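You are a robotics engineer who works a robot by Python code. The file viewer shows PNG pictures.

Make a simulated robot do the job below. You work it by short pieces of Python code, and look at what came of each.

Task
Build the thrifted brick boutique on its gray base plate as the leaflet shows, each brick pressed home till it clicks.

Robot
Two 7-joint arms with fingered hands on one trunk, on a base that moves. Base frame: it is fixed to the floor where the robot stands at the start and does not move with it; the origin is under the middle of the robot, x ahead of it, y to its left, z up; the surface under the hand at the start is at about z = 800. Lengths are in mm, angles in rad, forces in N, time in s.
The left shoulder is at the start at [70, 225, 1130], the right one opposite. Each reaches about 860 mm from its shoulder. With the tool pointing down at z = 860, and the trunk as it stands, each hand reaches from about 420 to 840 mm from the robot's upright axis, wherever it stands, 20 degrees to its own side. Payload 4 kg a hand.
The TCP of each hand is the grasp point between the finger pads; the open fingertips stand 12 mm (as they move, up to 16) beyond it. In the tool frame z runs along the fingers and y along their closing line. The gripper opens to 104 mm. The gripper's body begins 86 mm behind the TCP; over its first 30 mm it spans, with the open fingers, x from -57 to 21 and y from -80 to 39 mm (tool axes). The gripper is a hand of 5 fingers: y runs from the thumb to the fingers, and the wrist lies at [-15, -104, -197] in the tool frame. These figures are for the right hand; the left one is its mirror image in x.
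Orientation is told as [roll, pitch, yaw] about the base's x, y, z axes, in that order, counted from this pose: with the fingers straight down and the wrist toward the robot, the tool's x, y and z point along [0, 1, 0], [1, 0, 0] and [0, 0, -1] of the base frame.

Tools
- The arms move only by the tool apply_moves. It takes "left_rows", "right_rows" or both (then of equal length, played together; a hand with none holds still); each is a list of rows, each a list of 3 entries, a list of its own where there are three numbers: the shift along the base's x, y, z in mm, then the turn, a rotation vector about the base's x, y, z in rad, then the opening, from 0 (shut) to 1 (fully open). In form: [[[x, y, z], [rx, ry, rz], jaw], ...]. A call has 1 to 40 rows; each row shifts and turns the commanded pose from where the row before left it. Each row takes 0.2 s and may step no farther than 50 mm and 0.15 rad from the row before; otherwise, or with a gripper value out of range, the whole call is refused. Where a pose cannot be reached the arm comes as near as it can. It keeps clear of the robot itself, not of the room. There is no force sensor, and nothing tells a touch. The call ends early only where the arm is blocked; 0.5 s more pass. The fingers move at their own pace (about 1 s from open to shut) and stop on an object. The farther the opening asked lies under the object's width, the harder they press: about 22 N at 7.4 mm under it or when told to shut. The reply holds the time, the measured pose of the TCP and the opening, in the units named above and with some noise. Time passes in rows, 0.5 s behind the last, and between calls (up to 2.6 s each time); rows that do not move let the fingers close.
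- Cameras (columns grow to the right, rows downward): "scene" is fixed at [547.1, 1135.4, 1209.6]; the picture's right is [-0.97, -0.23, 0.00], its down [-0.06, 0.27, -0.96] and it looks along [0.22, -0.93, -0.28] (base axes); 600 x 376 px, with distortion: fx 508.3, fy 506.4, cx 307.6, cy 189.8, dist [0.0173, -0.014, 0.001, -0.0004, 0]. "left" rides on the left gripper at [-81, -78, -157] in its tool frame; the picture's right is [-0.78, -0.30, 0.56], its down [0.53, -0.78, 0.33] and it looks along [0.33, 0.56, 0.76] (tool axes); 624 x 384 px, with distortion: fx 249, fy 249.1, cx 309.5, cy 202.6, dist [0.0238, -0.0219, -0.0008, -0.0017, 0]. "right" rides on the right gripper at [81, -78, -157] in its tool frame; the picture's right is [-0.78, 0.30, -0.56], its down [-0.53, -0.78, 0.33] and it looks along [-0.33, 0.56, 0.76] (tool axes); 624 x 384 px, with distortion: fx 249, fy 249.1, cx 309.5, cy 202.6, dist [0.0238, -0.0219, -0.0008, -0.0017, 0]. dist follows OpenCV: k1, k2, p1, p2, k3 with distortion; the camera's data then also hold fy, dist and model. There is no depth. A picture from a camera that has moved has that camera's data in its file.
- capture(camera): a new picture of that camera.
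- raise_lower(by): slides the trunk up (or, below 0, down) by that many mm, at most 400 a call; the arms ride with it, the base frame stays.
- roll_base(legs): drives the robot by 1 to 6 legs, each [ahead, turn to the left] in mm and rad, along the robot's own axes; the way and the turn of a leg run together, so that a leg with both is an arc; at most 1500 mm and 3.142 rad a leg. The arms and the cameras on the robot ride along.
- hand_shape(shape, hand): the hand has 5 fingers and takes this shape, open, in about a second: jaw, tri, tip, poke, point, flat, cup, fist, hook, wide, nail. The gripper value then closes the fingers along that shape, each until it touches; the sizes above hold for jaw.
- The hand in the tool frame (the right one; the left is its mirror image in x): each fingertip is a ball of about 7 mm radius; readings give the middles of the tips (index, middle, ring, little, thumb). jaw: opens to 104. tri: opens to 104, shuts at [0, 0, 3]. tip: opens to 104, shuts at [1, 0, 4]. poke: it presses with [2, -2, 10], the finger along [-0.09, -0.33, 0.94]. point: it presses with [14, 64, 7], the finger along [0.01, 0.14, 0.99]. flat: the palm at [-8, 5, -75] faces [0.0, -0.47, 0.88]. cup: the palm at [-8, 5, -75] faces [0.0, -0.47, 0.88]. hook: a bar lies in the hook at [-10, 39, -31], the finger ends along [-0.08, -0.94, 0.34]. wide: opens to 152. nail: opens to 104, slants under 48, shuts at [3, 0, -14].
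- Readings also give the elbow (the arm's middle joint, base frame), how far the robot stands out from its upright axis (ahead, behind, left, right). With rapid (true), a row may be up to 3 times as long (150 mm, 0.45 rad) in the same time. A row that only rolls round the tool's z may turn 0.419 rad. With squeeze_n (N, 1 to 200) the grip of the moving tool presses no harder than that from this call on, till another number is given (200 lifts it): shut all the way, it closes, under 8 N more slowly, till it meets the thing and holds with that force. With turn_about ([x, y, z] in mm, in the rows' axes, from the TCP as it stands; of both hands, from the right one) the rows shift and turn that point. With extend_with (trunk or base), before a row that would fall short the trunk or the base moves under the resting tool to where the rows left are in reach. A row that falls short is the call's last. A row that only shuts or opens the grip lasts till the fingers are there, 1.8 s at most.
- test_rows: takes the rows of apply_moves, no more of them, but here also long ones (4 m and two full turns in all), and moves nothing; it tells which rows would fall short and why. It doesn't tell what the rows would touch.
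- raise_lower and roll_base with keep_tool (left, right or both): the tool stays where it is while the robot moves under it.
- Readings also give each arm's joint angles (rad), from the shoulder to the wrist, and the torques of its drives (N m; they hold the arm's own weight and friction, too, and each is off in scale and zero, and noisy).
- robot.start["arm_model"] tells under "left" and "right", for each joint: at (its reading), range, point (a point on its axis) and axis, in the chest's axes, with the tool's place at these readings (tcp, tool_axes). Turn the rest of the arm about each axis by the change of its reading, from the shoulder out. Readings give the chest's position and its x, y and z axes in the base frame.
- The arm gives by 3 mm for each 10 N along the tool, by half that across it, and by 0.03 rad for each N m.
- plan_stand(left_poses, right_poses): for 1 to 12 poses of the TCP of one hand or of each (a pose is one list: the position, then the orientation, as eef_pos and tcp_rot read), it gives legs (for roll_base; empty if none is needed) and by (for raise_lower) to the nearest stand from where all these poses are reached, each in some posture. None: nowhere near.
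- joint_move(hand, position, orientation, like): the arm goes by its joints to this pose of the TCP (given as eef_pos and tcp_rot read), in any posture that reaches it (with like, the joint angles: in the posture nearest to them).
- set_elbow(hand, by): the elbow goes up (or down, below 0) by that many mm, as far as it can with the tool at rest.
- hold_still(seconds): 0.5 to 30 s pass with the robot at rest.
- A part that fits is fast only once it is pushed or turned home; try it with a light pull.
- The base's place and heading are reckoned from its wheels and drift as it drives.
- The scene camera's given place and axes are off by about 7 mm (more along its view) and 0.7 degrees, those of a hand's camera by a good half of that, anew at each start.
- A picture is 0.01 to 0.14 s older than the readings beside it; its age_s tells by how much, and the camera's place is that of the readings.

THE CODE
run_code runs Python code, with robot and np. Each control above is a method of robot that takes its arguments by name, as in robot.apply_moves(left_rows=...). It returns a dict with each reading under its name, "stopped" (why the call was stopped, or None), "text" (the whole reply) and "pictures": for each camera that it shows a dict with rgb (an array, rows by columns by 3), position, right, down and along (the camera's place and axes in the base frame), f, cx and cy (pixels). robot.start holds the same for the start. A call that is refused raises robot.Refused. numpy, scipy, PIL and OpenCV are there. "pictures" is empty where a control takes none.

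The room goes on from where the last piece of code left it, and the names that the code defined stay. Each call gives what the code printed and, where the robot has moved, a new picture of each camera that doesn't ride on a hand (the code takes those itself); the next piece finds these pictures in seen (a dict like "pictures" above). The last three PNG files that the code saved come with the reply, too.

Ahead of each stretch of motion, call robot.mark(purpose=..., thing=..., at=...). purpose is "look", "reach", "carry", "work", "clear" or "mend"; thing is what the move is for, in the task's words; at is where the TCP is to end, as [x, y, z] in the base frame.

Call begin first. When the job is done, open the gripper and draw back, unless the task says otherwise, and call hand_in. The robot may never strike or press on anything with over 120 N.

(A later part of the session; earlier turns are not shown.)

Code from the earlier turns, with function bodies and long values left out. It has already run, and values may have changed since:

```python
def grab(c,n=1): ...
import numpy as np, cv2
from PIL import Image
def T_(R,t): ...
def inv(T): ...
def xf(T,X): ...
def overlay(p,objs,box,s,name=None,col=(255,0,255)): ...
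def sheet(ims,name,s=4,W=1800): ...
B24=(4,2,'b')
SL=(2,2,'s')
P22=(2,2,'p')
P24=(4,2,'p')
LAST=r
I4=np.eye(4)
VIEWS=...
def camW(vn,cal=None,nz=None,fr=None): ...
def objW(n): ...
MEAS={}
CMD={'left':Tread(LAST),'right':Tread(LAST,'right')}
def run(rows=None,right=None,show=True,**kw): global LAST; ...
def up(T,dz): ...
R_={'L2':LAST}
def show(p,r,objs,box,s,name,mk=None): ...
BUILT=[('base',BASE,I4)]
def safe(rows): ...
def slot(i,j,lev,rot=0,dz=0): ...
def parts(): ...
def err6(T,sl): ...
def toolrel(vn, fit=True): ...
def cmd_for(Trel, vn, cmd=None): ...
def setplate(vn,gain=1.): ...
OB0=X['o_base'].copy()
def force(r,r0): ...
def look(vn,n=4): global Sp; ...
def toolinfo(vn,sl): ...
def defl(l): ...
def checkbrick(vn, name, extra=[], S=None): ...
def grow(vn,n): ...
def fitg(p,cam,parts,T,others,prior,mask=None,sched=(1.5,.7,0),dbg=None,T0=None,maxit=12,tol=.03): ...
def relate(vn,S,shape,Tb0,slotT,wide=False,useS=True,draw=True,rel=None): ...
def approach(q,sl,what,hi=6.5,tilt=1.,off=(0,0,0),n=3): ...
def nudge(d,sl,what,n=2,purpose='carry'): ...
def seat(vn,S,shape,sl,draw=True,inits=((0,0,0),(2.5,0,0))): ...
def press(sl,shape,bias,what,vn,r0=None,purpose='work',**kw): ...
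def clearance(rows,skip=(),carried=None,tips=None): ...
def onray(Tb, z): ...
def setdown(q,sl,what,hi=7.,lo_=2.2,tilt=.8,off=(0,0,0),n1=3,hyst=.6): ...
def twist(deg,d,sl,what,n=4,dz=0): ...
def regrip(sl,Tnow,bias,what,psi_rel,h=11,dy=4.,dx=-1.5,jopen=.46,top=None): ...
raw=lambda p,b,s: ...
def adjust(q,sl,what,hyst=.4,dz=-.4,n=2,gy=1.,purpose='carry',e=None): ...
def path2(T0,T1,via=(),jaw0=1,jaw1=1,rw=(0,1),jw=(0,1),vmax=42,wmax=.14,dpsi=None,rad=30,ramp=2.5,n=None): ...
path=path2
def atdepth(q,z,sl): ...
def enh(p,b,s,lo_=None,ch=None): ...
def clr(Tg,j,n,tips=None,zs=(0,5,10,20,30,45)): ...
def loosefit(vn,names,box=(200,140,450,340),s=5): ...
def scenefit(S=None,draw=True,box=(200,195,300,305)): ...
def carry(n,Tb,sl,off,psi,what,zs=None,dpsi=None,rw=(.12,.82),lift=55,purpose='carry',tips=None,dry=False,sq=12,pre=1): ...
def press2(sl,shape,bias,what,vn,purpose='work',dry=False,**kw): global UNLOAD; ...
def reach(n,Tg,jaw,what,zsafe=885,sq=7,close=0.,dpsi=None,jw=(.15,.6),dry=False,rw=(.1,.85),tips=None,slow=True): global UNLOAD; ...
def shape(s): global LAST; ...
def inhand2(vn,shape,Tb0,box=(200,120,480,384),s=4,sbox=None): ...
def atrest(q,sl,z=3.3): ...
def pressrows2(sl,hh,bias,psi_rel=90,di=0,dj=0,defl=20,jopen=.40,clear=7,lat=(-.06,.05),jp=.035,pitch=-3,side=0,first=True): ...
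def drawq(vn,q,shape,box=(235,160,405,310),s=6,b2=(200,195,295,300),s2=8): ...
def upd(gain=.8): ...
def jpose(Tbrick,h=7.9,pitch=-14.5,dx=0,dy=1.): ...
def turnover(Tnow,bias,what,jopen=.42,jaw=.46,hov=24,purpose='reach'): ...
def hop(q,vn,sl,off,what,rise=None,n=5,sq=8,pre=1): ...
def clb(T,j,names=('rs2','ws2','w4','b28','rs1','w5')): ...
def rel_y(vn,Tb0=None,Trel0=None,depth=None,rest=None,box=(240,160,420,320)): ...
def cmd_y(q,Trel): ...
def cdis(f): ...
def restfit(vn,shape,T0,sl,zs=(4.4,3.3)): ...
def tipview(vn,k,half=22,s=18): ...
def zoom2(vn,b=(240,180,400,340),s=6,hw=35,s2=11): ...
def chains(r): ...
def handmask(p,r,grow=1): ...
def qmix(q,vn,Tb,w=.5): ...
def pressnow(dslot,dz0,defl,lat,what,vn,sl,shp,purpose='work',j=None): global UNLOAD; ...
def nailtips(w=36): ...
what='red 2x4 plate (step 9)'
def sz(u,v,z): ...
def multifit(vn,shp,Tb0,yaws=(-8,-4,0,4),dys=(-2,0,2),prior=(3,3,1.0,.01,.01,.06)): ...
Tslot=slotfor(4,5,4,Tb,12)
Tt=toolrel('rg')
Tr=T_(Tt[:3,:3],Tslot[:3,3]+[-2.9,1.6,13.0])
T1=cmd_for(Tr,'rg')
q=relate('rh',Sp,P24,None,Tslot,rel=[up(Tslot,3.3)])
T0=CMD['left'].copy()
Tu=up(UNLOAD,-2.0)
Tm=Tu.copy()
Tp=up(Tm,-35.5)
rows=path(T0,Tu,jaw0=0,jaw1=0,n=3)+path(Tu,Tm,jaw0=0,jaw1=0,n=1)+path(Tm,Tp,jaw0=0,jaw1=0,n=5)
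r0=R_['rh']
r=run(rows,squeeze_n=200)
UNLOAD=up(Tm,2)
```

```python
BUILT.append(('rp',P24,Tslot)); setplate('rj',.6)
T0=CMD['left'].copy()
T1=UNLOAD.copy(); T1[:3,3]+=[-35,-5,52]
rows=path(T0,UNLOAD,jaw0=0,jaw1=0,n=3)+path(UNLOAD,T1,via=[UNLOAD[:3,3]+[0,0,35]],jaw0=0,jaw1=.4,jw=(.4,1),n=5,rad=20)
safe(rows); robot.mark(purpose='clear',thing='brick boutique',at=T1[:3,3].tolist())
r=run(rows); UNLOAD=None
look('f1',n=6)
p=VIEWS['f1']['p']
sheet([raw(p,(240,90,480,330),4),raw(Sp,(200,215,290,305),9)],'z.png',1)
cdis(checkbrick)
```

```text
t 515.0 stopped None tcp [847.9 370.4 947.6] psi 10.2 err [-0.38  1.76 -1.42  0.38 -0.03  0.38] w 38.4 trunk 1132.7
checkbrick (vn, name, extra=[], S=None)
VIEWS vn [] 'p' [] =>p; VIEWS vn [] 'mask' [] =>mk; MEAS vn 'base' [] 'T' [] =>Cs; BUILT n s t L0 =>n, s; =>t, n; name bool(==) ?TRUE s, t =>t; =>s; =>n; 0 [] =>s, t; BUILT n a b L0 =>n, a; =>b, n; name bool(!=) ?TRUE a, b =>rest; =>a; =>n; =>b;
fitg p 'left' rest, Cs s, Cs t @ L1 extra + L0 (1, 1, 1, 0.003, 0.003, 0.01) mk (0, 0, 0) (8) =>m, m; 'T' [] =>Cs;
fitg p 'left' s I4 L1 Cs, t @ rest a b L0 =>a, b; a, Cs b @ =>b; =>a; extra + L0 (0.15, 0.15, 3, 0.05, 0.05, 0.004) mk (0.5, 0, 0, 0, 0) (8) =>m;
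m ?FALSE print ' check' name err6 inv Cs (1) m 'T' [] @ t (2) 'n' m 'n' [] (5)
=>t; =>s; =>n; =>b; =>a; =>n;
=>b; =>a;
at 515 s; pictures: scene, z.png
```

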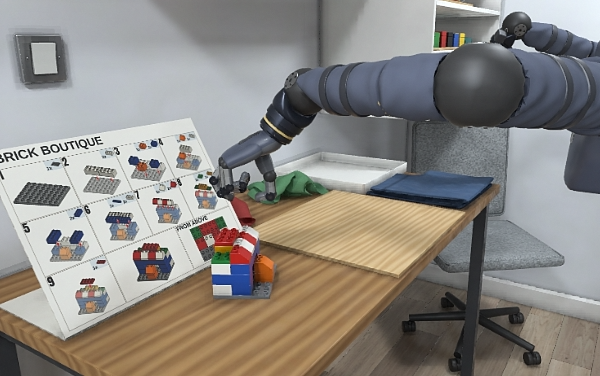

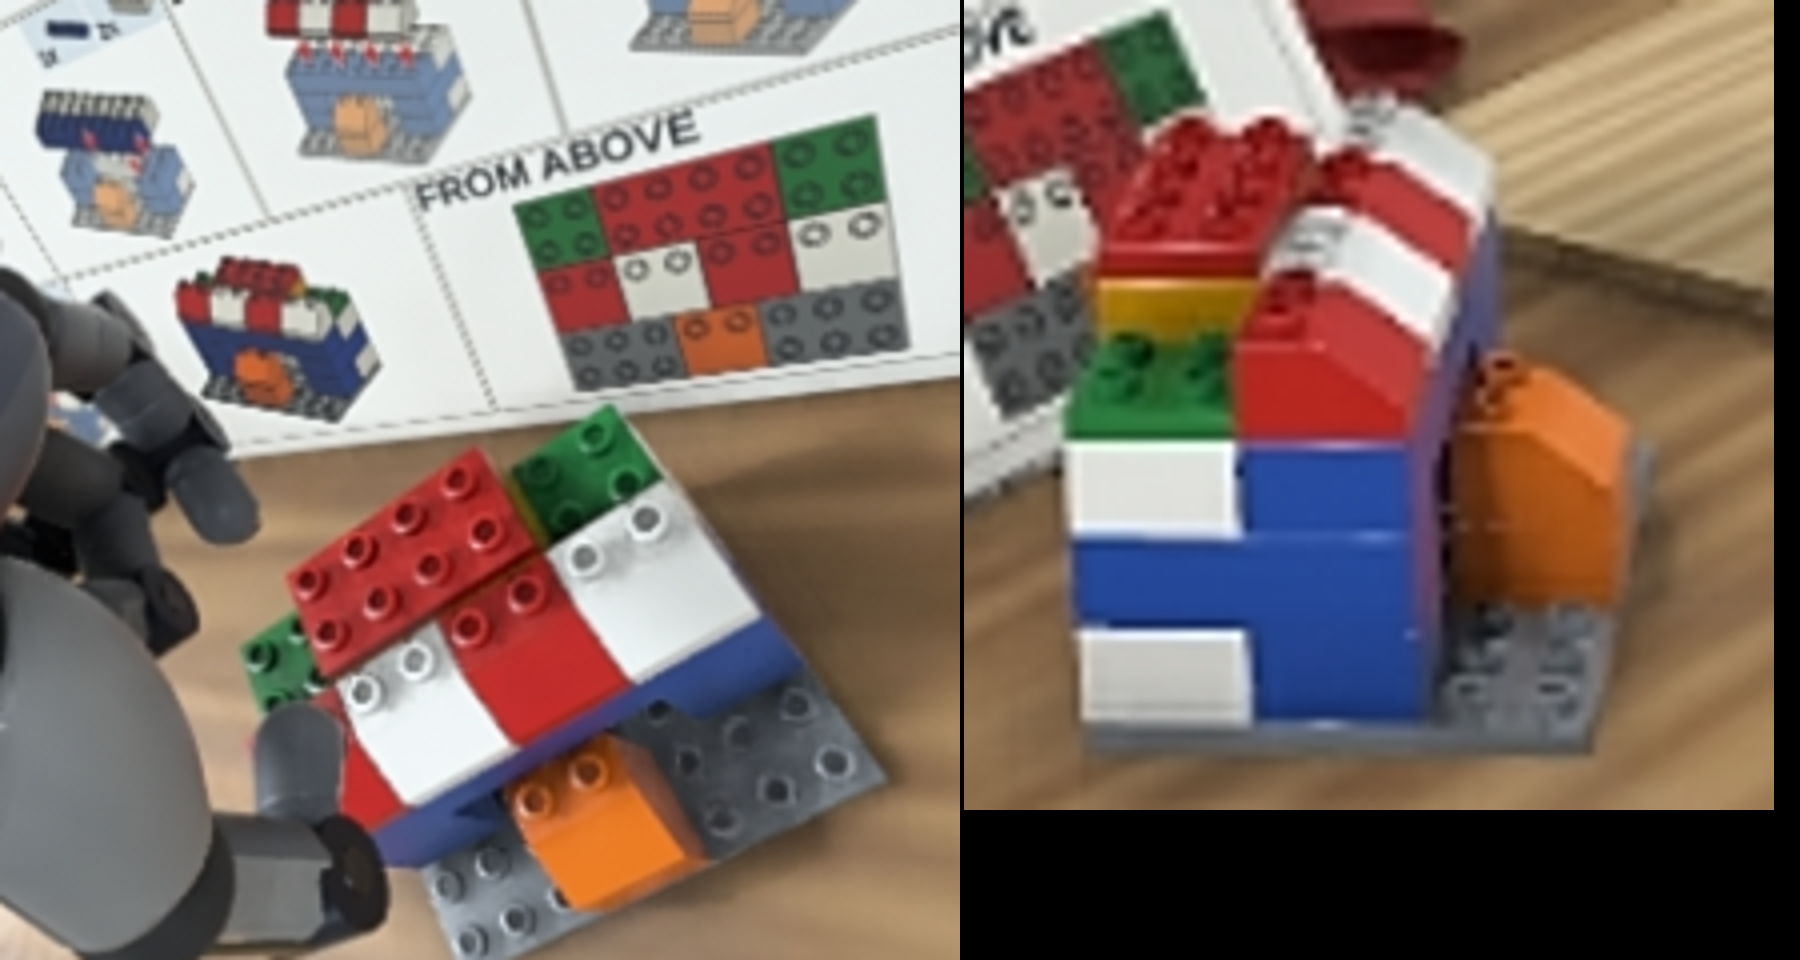

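```python
vn='f1';p=VIEWS[vn]['p'];mk=VIEWS[vn]['mask']
C0=inv(camW(vn))@objW('base')
ms=fitg(p,'left',parts(),C0,[],(3,3,2.5,.004,.004,.02),mk,(2.2,1.2,.6,0)); MEAS[(vn,'base')]=ms; print(ms['cost'])
print([b[0] for b in BUILT])
for n_ in ('rp','y','g1','g2','ws1','rs2','ws2','rs1','os','b28'):
    try: checkbrick(vn,n_)
    except Exception as ex_: print(n_,ex_)
S=grab('scene',8)
C2=inv(camW('S0'))@objW('base')
m2=fitg(S,'scene',parts(),C2,[],(1.5,3,1.5,.001,.001,.02),None,(0.7,0)); C2=m2['T']
sheet([show(p,R_[vn],[(s_,ms['T']@t_) for s_,t_ in parts()],(290,180,470,330),5,None),overlay(S,[(s_,C2@t_) for s_,t_ in parts()],(205,220,265,275),15)],'fit.png',1)
sheet([raw(S,(205,220,265,275),15),raw(p,(300,195,410,275),8)],'z.png',1)
```

```text
0.4458111525955199
['base', 'w1', 'w3', 'b22a', 'b22b', 'o22', 'w2', 'os', 'b24a', 'b24b', 'w5', 'w4', 'b28', 'ws2', 'rs1', 'rs2', 'ws1', 'g1', 'g2', 'y', 'rp']
 check rp [-0.09 -0.01 -0.03 -0.41  0.24  0.03] n 2453
 check y [-0.01 -0.01 -3.23  0.54  1.73 -0.02] n 641
 check g1 [ 0.03  0.03  0.15 -1.4  -1.36 -0.  ] n 590
 check g2 [-0.16 -0.01 -0.28 -0.6  -1.1  -0.04] n 1120
 check ws1 [ 0.16 -0.15  0.73  0.51  0.74 -0.14] n 1995
 check rs2 [-0.23  0.21 -0.34 -0.04  0.29 -0.39] n 1775
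 check ws2 [-0.11 -0.03 -0.29 -0.26  0.65 -0.11] n 1582
 check rs1 [ -0.09  -0.11   4.23  -2.62 -10.15  -0.2 ] n 422
 check os [ 0.09  0.07  0.78  0.94  0.31 -0.2 ] n 1717
 check b28 [ 0.1   0.03 -1.67  8.15  0.76 -0.13] n 1470
at 515 s; pictures: fit.png, z.png
```

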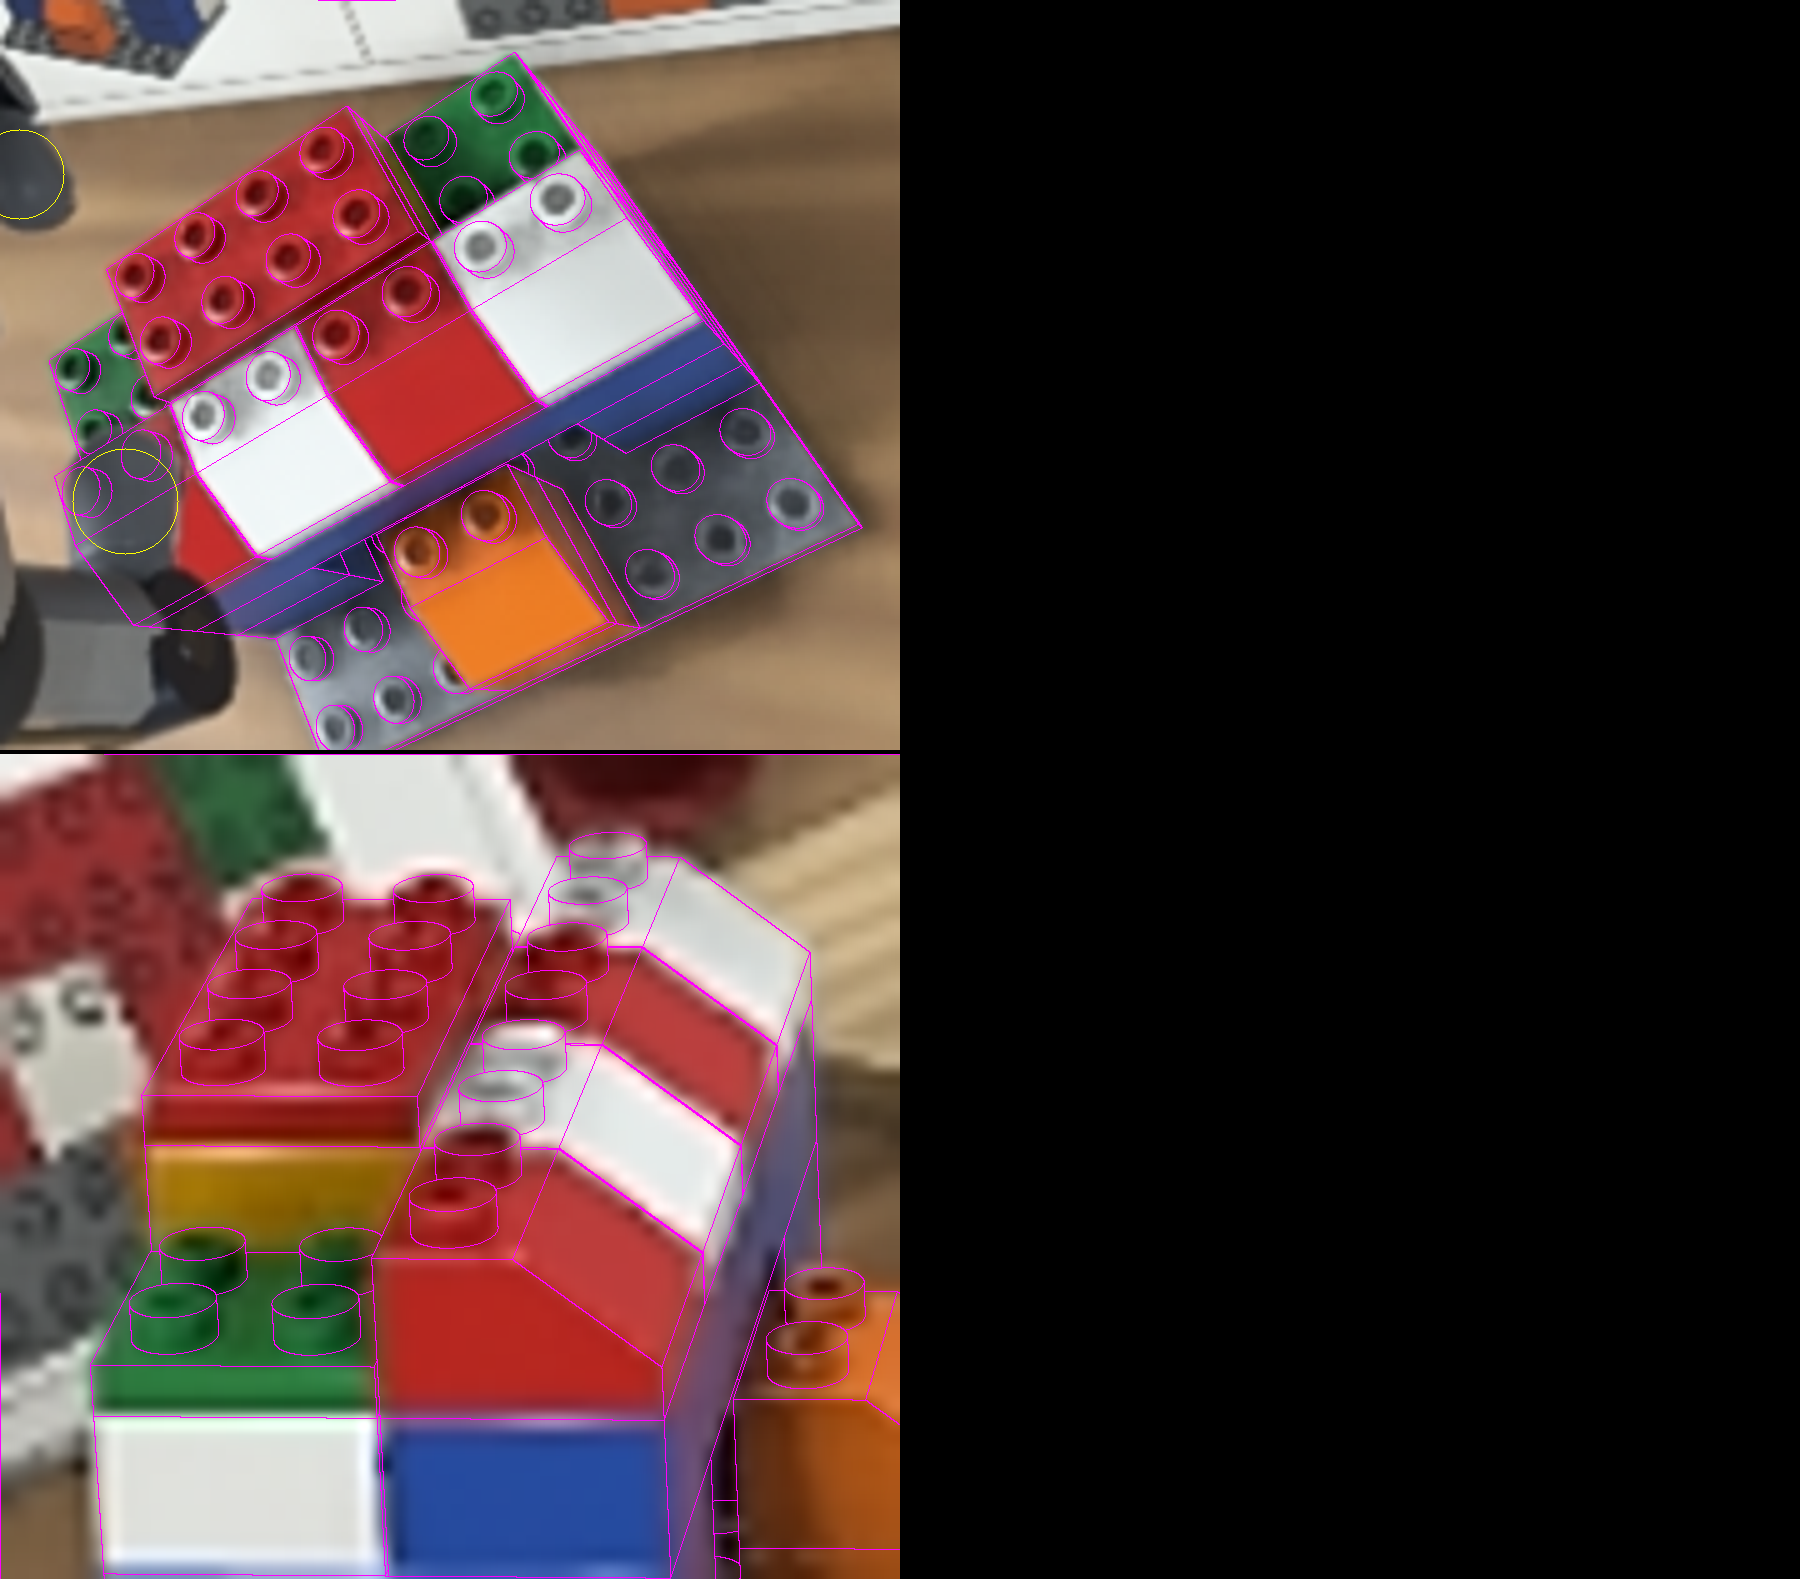

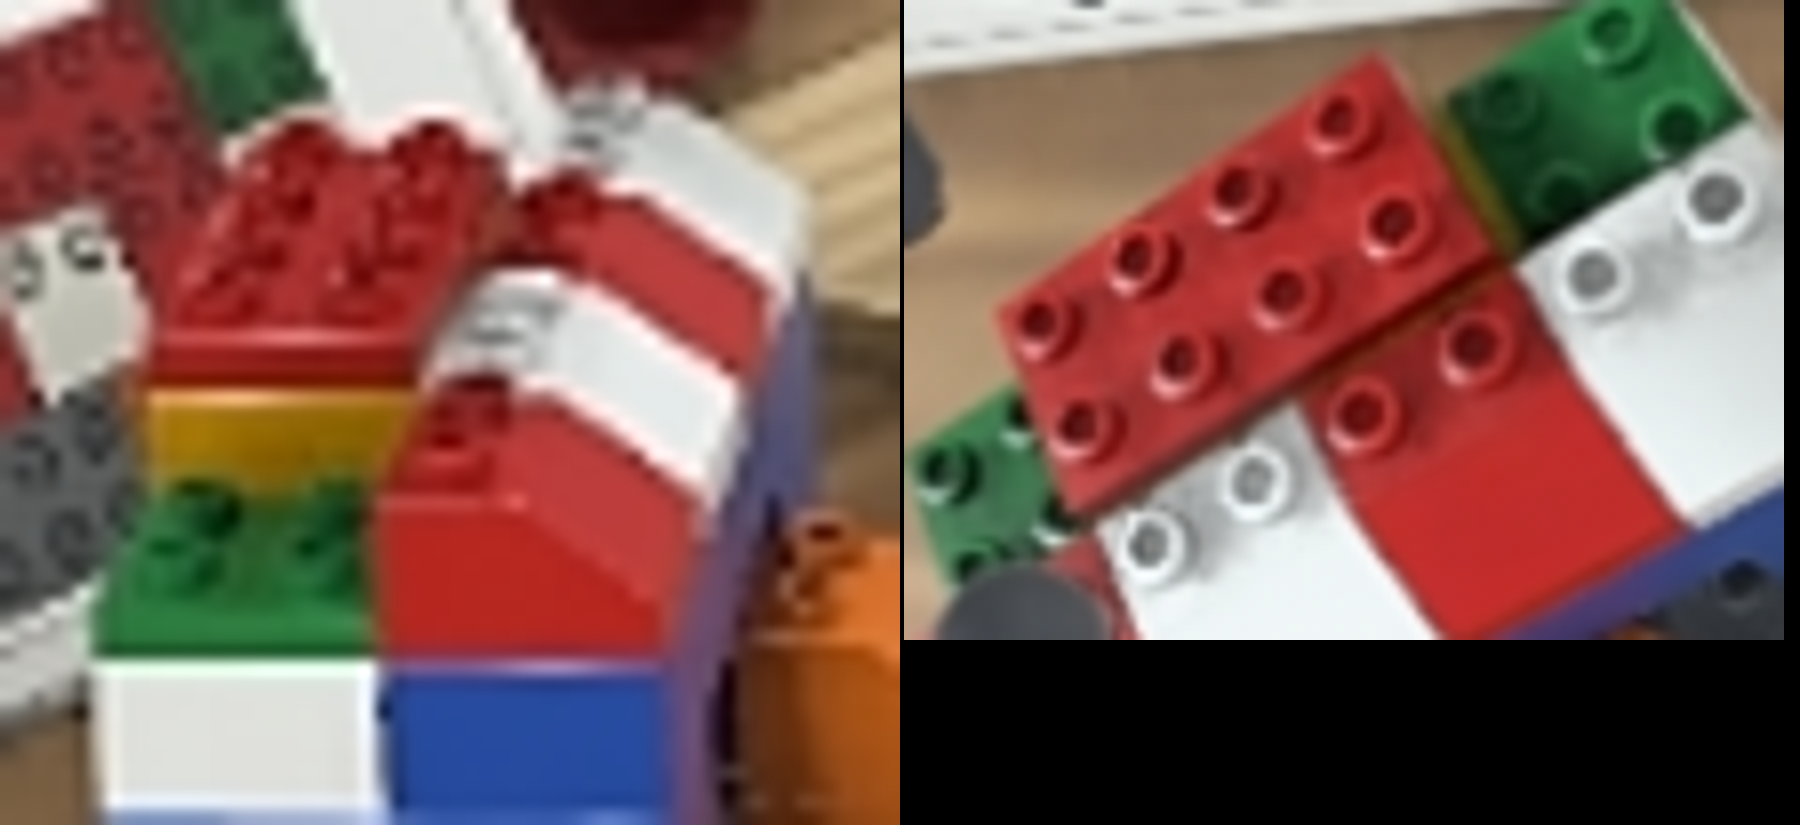

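```python
order=[b[0] for b in BUILT]
def chk(vn,name,upto,extra=None):
    p=VIEWS[vn]['p'];mk=VIEWS[vn]['mask'];Cs=MEAS[(vn,'base')]['T']
    B=BUILT[:order.index(upto)+1]
    s,t=[(a,b) for n,a,b in B if n==name][0]; rest=[(a,b) for n,a,b in B if n!=name]
    ex_=[(extra[0],Cs@extra[1])] if extra else []
    Cs=fitg(p,'left',rest,Cs,[(s,Cs@t)]+ex_,[1,1,1,.003,.003,.01],mk,(0,0,0))['T']
    m=fitg(p,'left',[(s,I4)],Cs@t,[(a,Cs@b) for a,b in rest]+ex_,[.05,.05,3,.01,.01,.002],mk,(0.5,0,0))
    e=err6(inv(Cs)@m['T'],t); return '%s z%.2f t(%.1f,%.1f) n%d'%(vn,e[2],e[3],e[4],m['n'])
Y=(B24,up(slot(4,5,3,0),3.3)); Rr=(P24,up(slot(4,5,4,0),3.3)); G2=(P22,up(slot(7,5,3,0),3.3))
V=[('g2j','g1',G2),('yg','g2',Y),('yh','y',None),('rh','y',Rr),('rj','rp',None),('f1','rp',None)]
for n_ in ('ws1','rs2','ws2'):
    print(n_,[chk(v,n_,u,x) for v,u,x in V])
print('rs1',[chk(v,'rs1',u,x) for v,u,x in (('g1j','ws1',(P22,up(slot(1,5,3,0),3.3))),('g1k','g1',None),('yg','g2',Y),('yh','y',None))])
print('g1',[chk(v,'g1',u,x) for v,u,x in (('yg','g2',Y),('yh','y',None),('f1','rp',None))])
print('g2',[chk(v,'g2',u,x) for v,u,x in (('yg','g2',Y),('rh','y',Rr),('rj','rp',None),('f1','rp',None))])
print('y',[chk(v,'y',u,x) for v,u,x in (('yh','y',None),('re','y',(P24,T_(I4[:3,:3],[-.8,2.7,11.3])@slot(4,5,4,0))))])
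print('os',[chk(v,'os',u,x) for v,u,x in (('s5u','rs2',(SL,up(slot(7,3,3,0),3.3))),('f1','rp',None))])
```

```text
ws1 ['g2j z0.28 t(-0.2,-0.2) n2664', 'yg z0.48 t(0.3,-0.9) n1559', 'yh z0.47 t(0.0,-0.8) n1622', 'rh z0.29 t(0.5,0.3) n3442', 'rj z0.14 t(0.3,0.3) n3806', 'f1 z0.30 t(0.2,1.0) n1984']
rs2 ['g2j z0.20 t(-0.1,-0.1) n3526', 'yg z0.46 t(-0.1,-0.2) n1934', 'yh z-0.00 t(-0.2,0.7) n2016', 'rh z0.97 t(0.5,1.1) n2937', 'rj z0.84 t(1.0,0.9) n3122', 'f1 z0.29 t(0.1,0.2) n1785']
ws2 ['g2j z-0.02 t(0.1,-0.4) n4791', 'yg z-0.15 t(-0.1,-0.3) n2449', 'yh z0.01 t(0.1,-0.3) n2644', 'rh z0.46 t(-0.7,0.3) n1076', 'rj z0.54 t(-0.6,0.0) n1589', 'f1 z-0.20 t(-0.2,0.6) n1583']
rs1 ['g1j z0.72 t(0.1,-0.3) n3006', 'g1k z0.82 t(0.3,-0.5) n3213', 'yg z0.45 t(0.0,0.0) n3343', 'yh z0.11 t(-0.3,0.0) n3725']
g1 ['yg z-0.38 t(-0.2,-0.0) n1789', 'yh z-0.14 t(-0.4,0.0) n2282', 'f1 z0.09 t(-0.2,-0.2) n590']
g2 ['yg z-0.49 t(0.2,0.2) n635', 'rh z0.01 t(0.1,-0.3) n1894', 'rj z0.12 t(-0.2,-0.1) n1961', 'f1 z-0.21 t(-0.1,-0.8) n1128']
y ['yh z-0.51 t(-0.4,0.1) n1843', 're z-0.51 t(0.1,-0.5) n1287']
os ['s5u z0.11 t(0.3,-0.4) n1914', 'f1 z0.48 t(0.5,0.3) n1719']
at 515 s; pictures: none, as the robot has not moved
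```

```python
T0=CMD['left'].copy(); T1=T0.copy(); T1[:3,3]=[660,330,1010]
rows=path(T0,T1,jaw0=.4,jaw1=1.0,jw=(0,.7)); safe(rows)
robot.mark(purpose='clear',thing='brick boutique',at=T1[:3,3].tolist())
r=run(rows)
look('f2',n=4)
S=grab('scene',4); S0p=robot.start['pictures']['scene']
a=np.clip(S0p['rgb'],0,255).astype(np.uint8); b=np.clip(S['rgb'],0,255).astype(np.uint8)
Image.fromarray(np.vstack([a,b])).resize((1200,1504),Image.BICUBIC).save('cmp.png')
Image.fromarray(np.clip(VIEWS['f2']['p']['rgb'],0,255).astype(np.uint8)).resize((1560,960),Image.BICUBIC).save('z.png')
print(objW('base')[:3,3].round(1), np.degrees(np.arctan2(objW('base')[1,0],objW('base')[0,0])), OB0 if not hasattr(OB0,'round') else OB0.round(2))
print(r['left_gripper_width'],r['right_gripper_width'])
```

```text
t 516.9 stopped None tcp [ 661.8  333.2 1007.8] psi 10.2 err [ 1.8   3.2  -2.2   0.38 -0.03  0.38] w 92.4 trunk 1132.7
[851.7 365.6 801.4] -77.96441202311229 [845.77 353.12  -1.34]
92.4 103.6
at 518 s; pictures: scene, cmp.png, z.png
```

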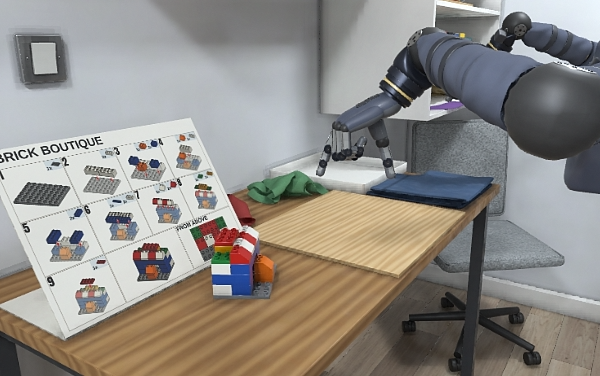

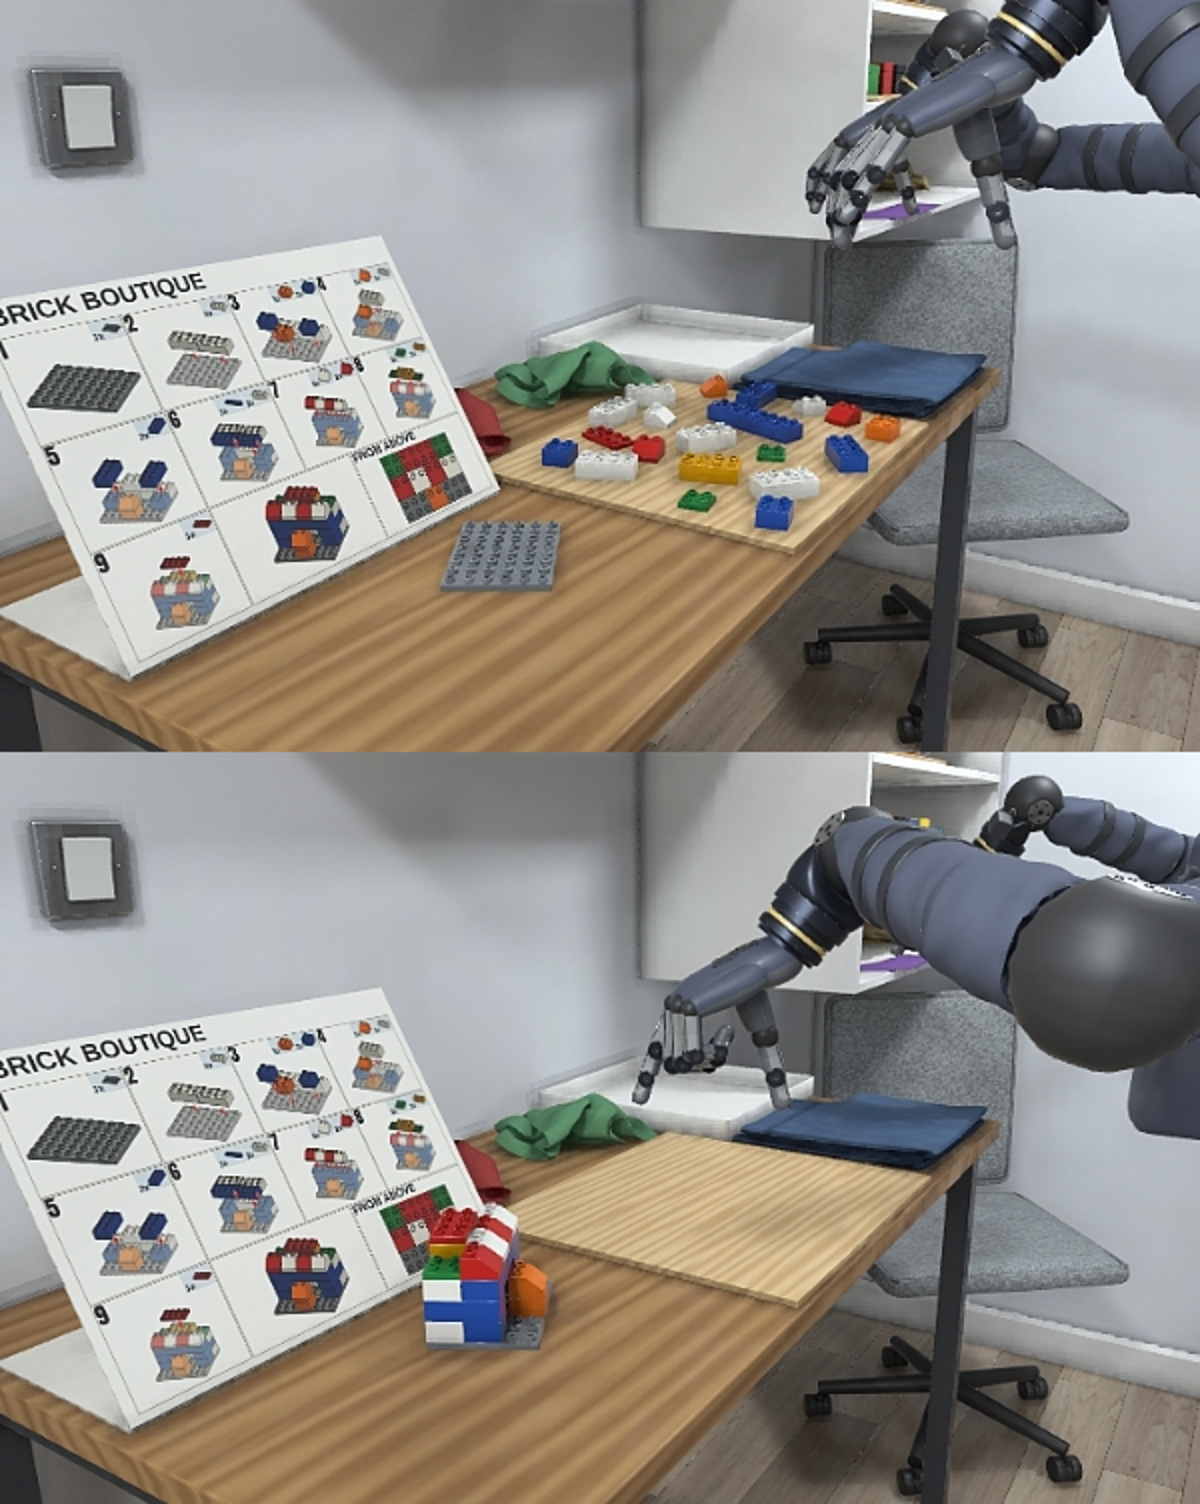

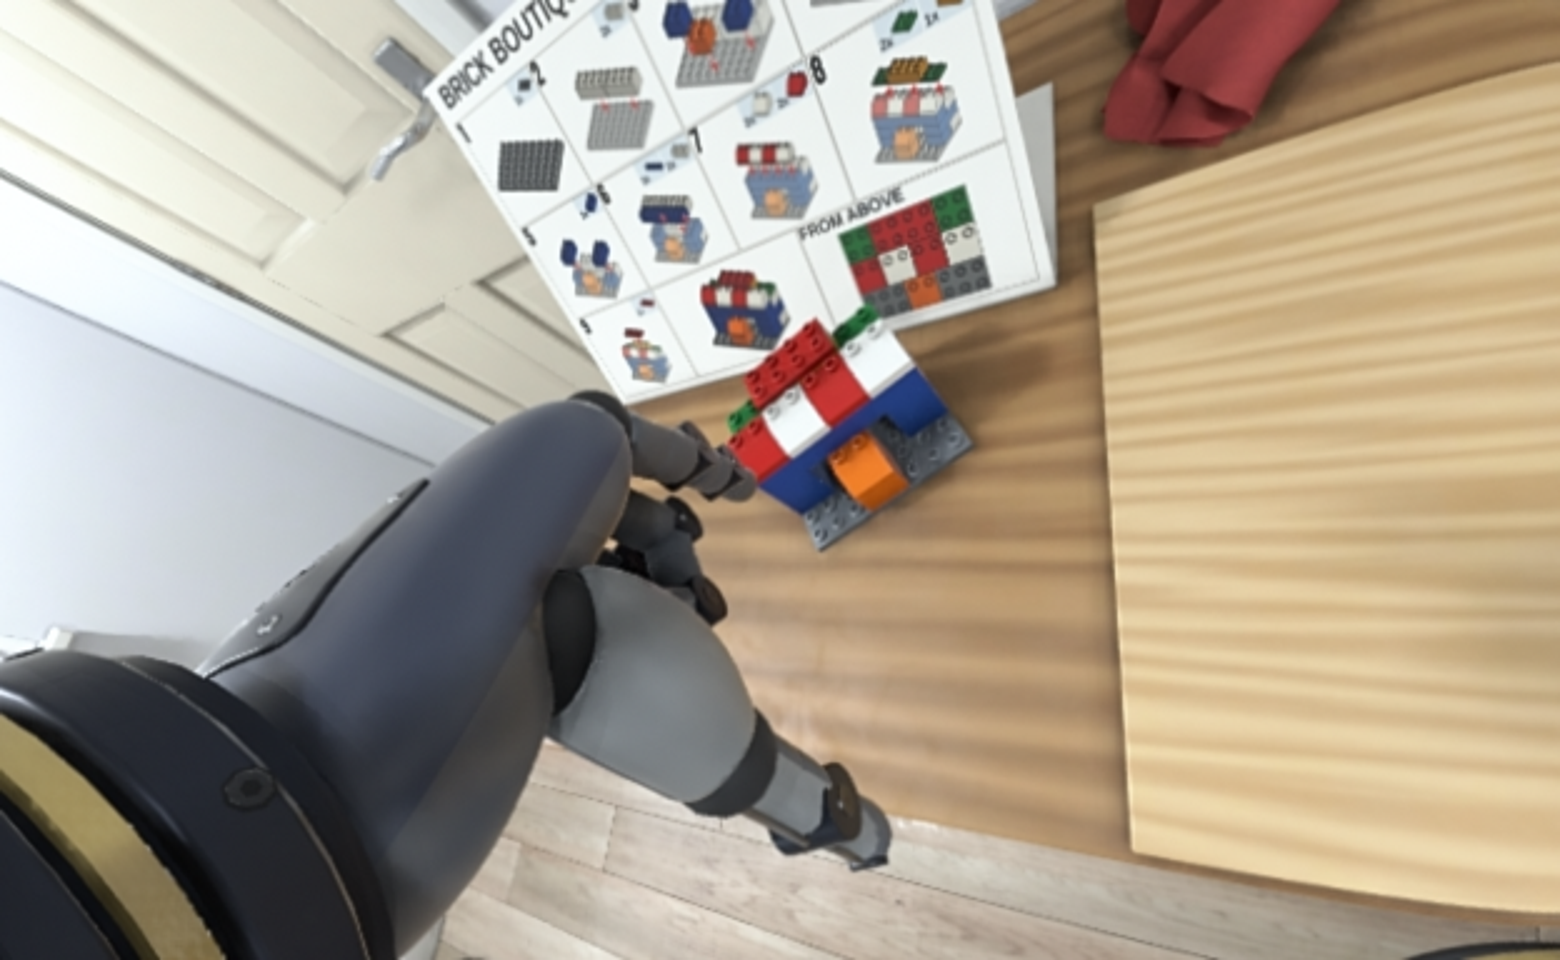

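Request:
hand_in()

```text
Handed in.
```

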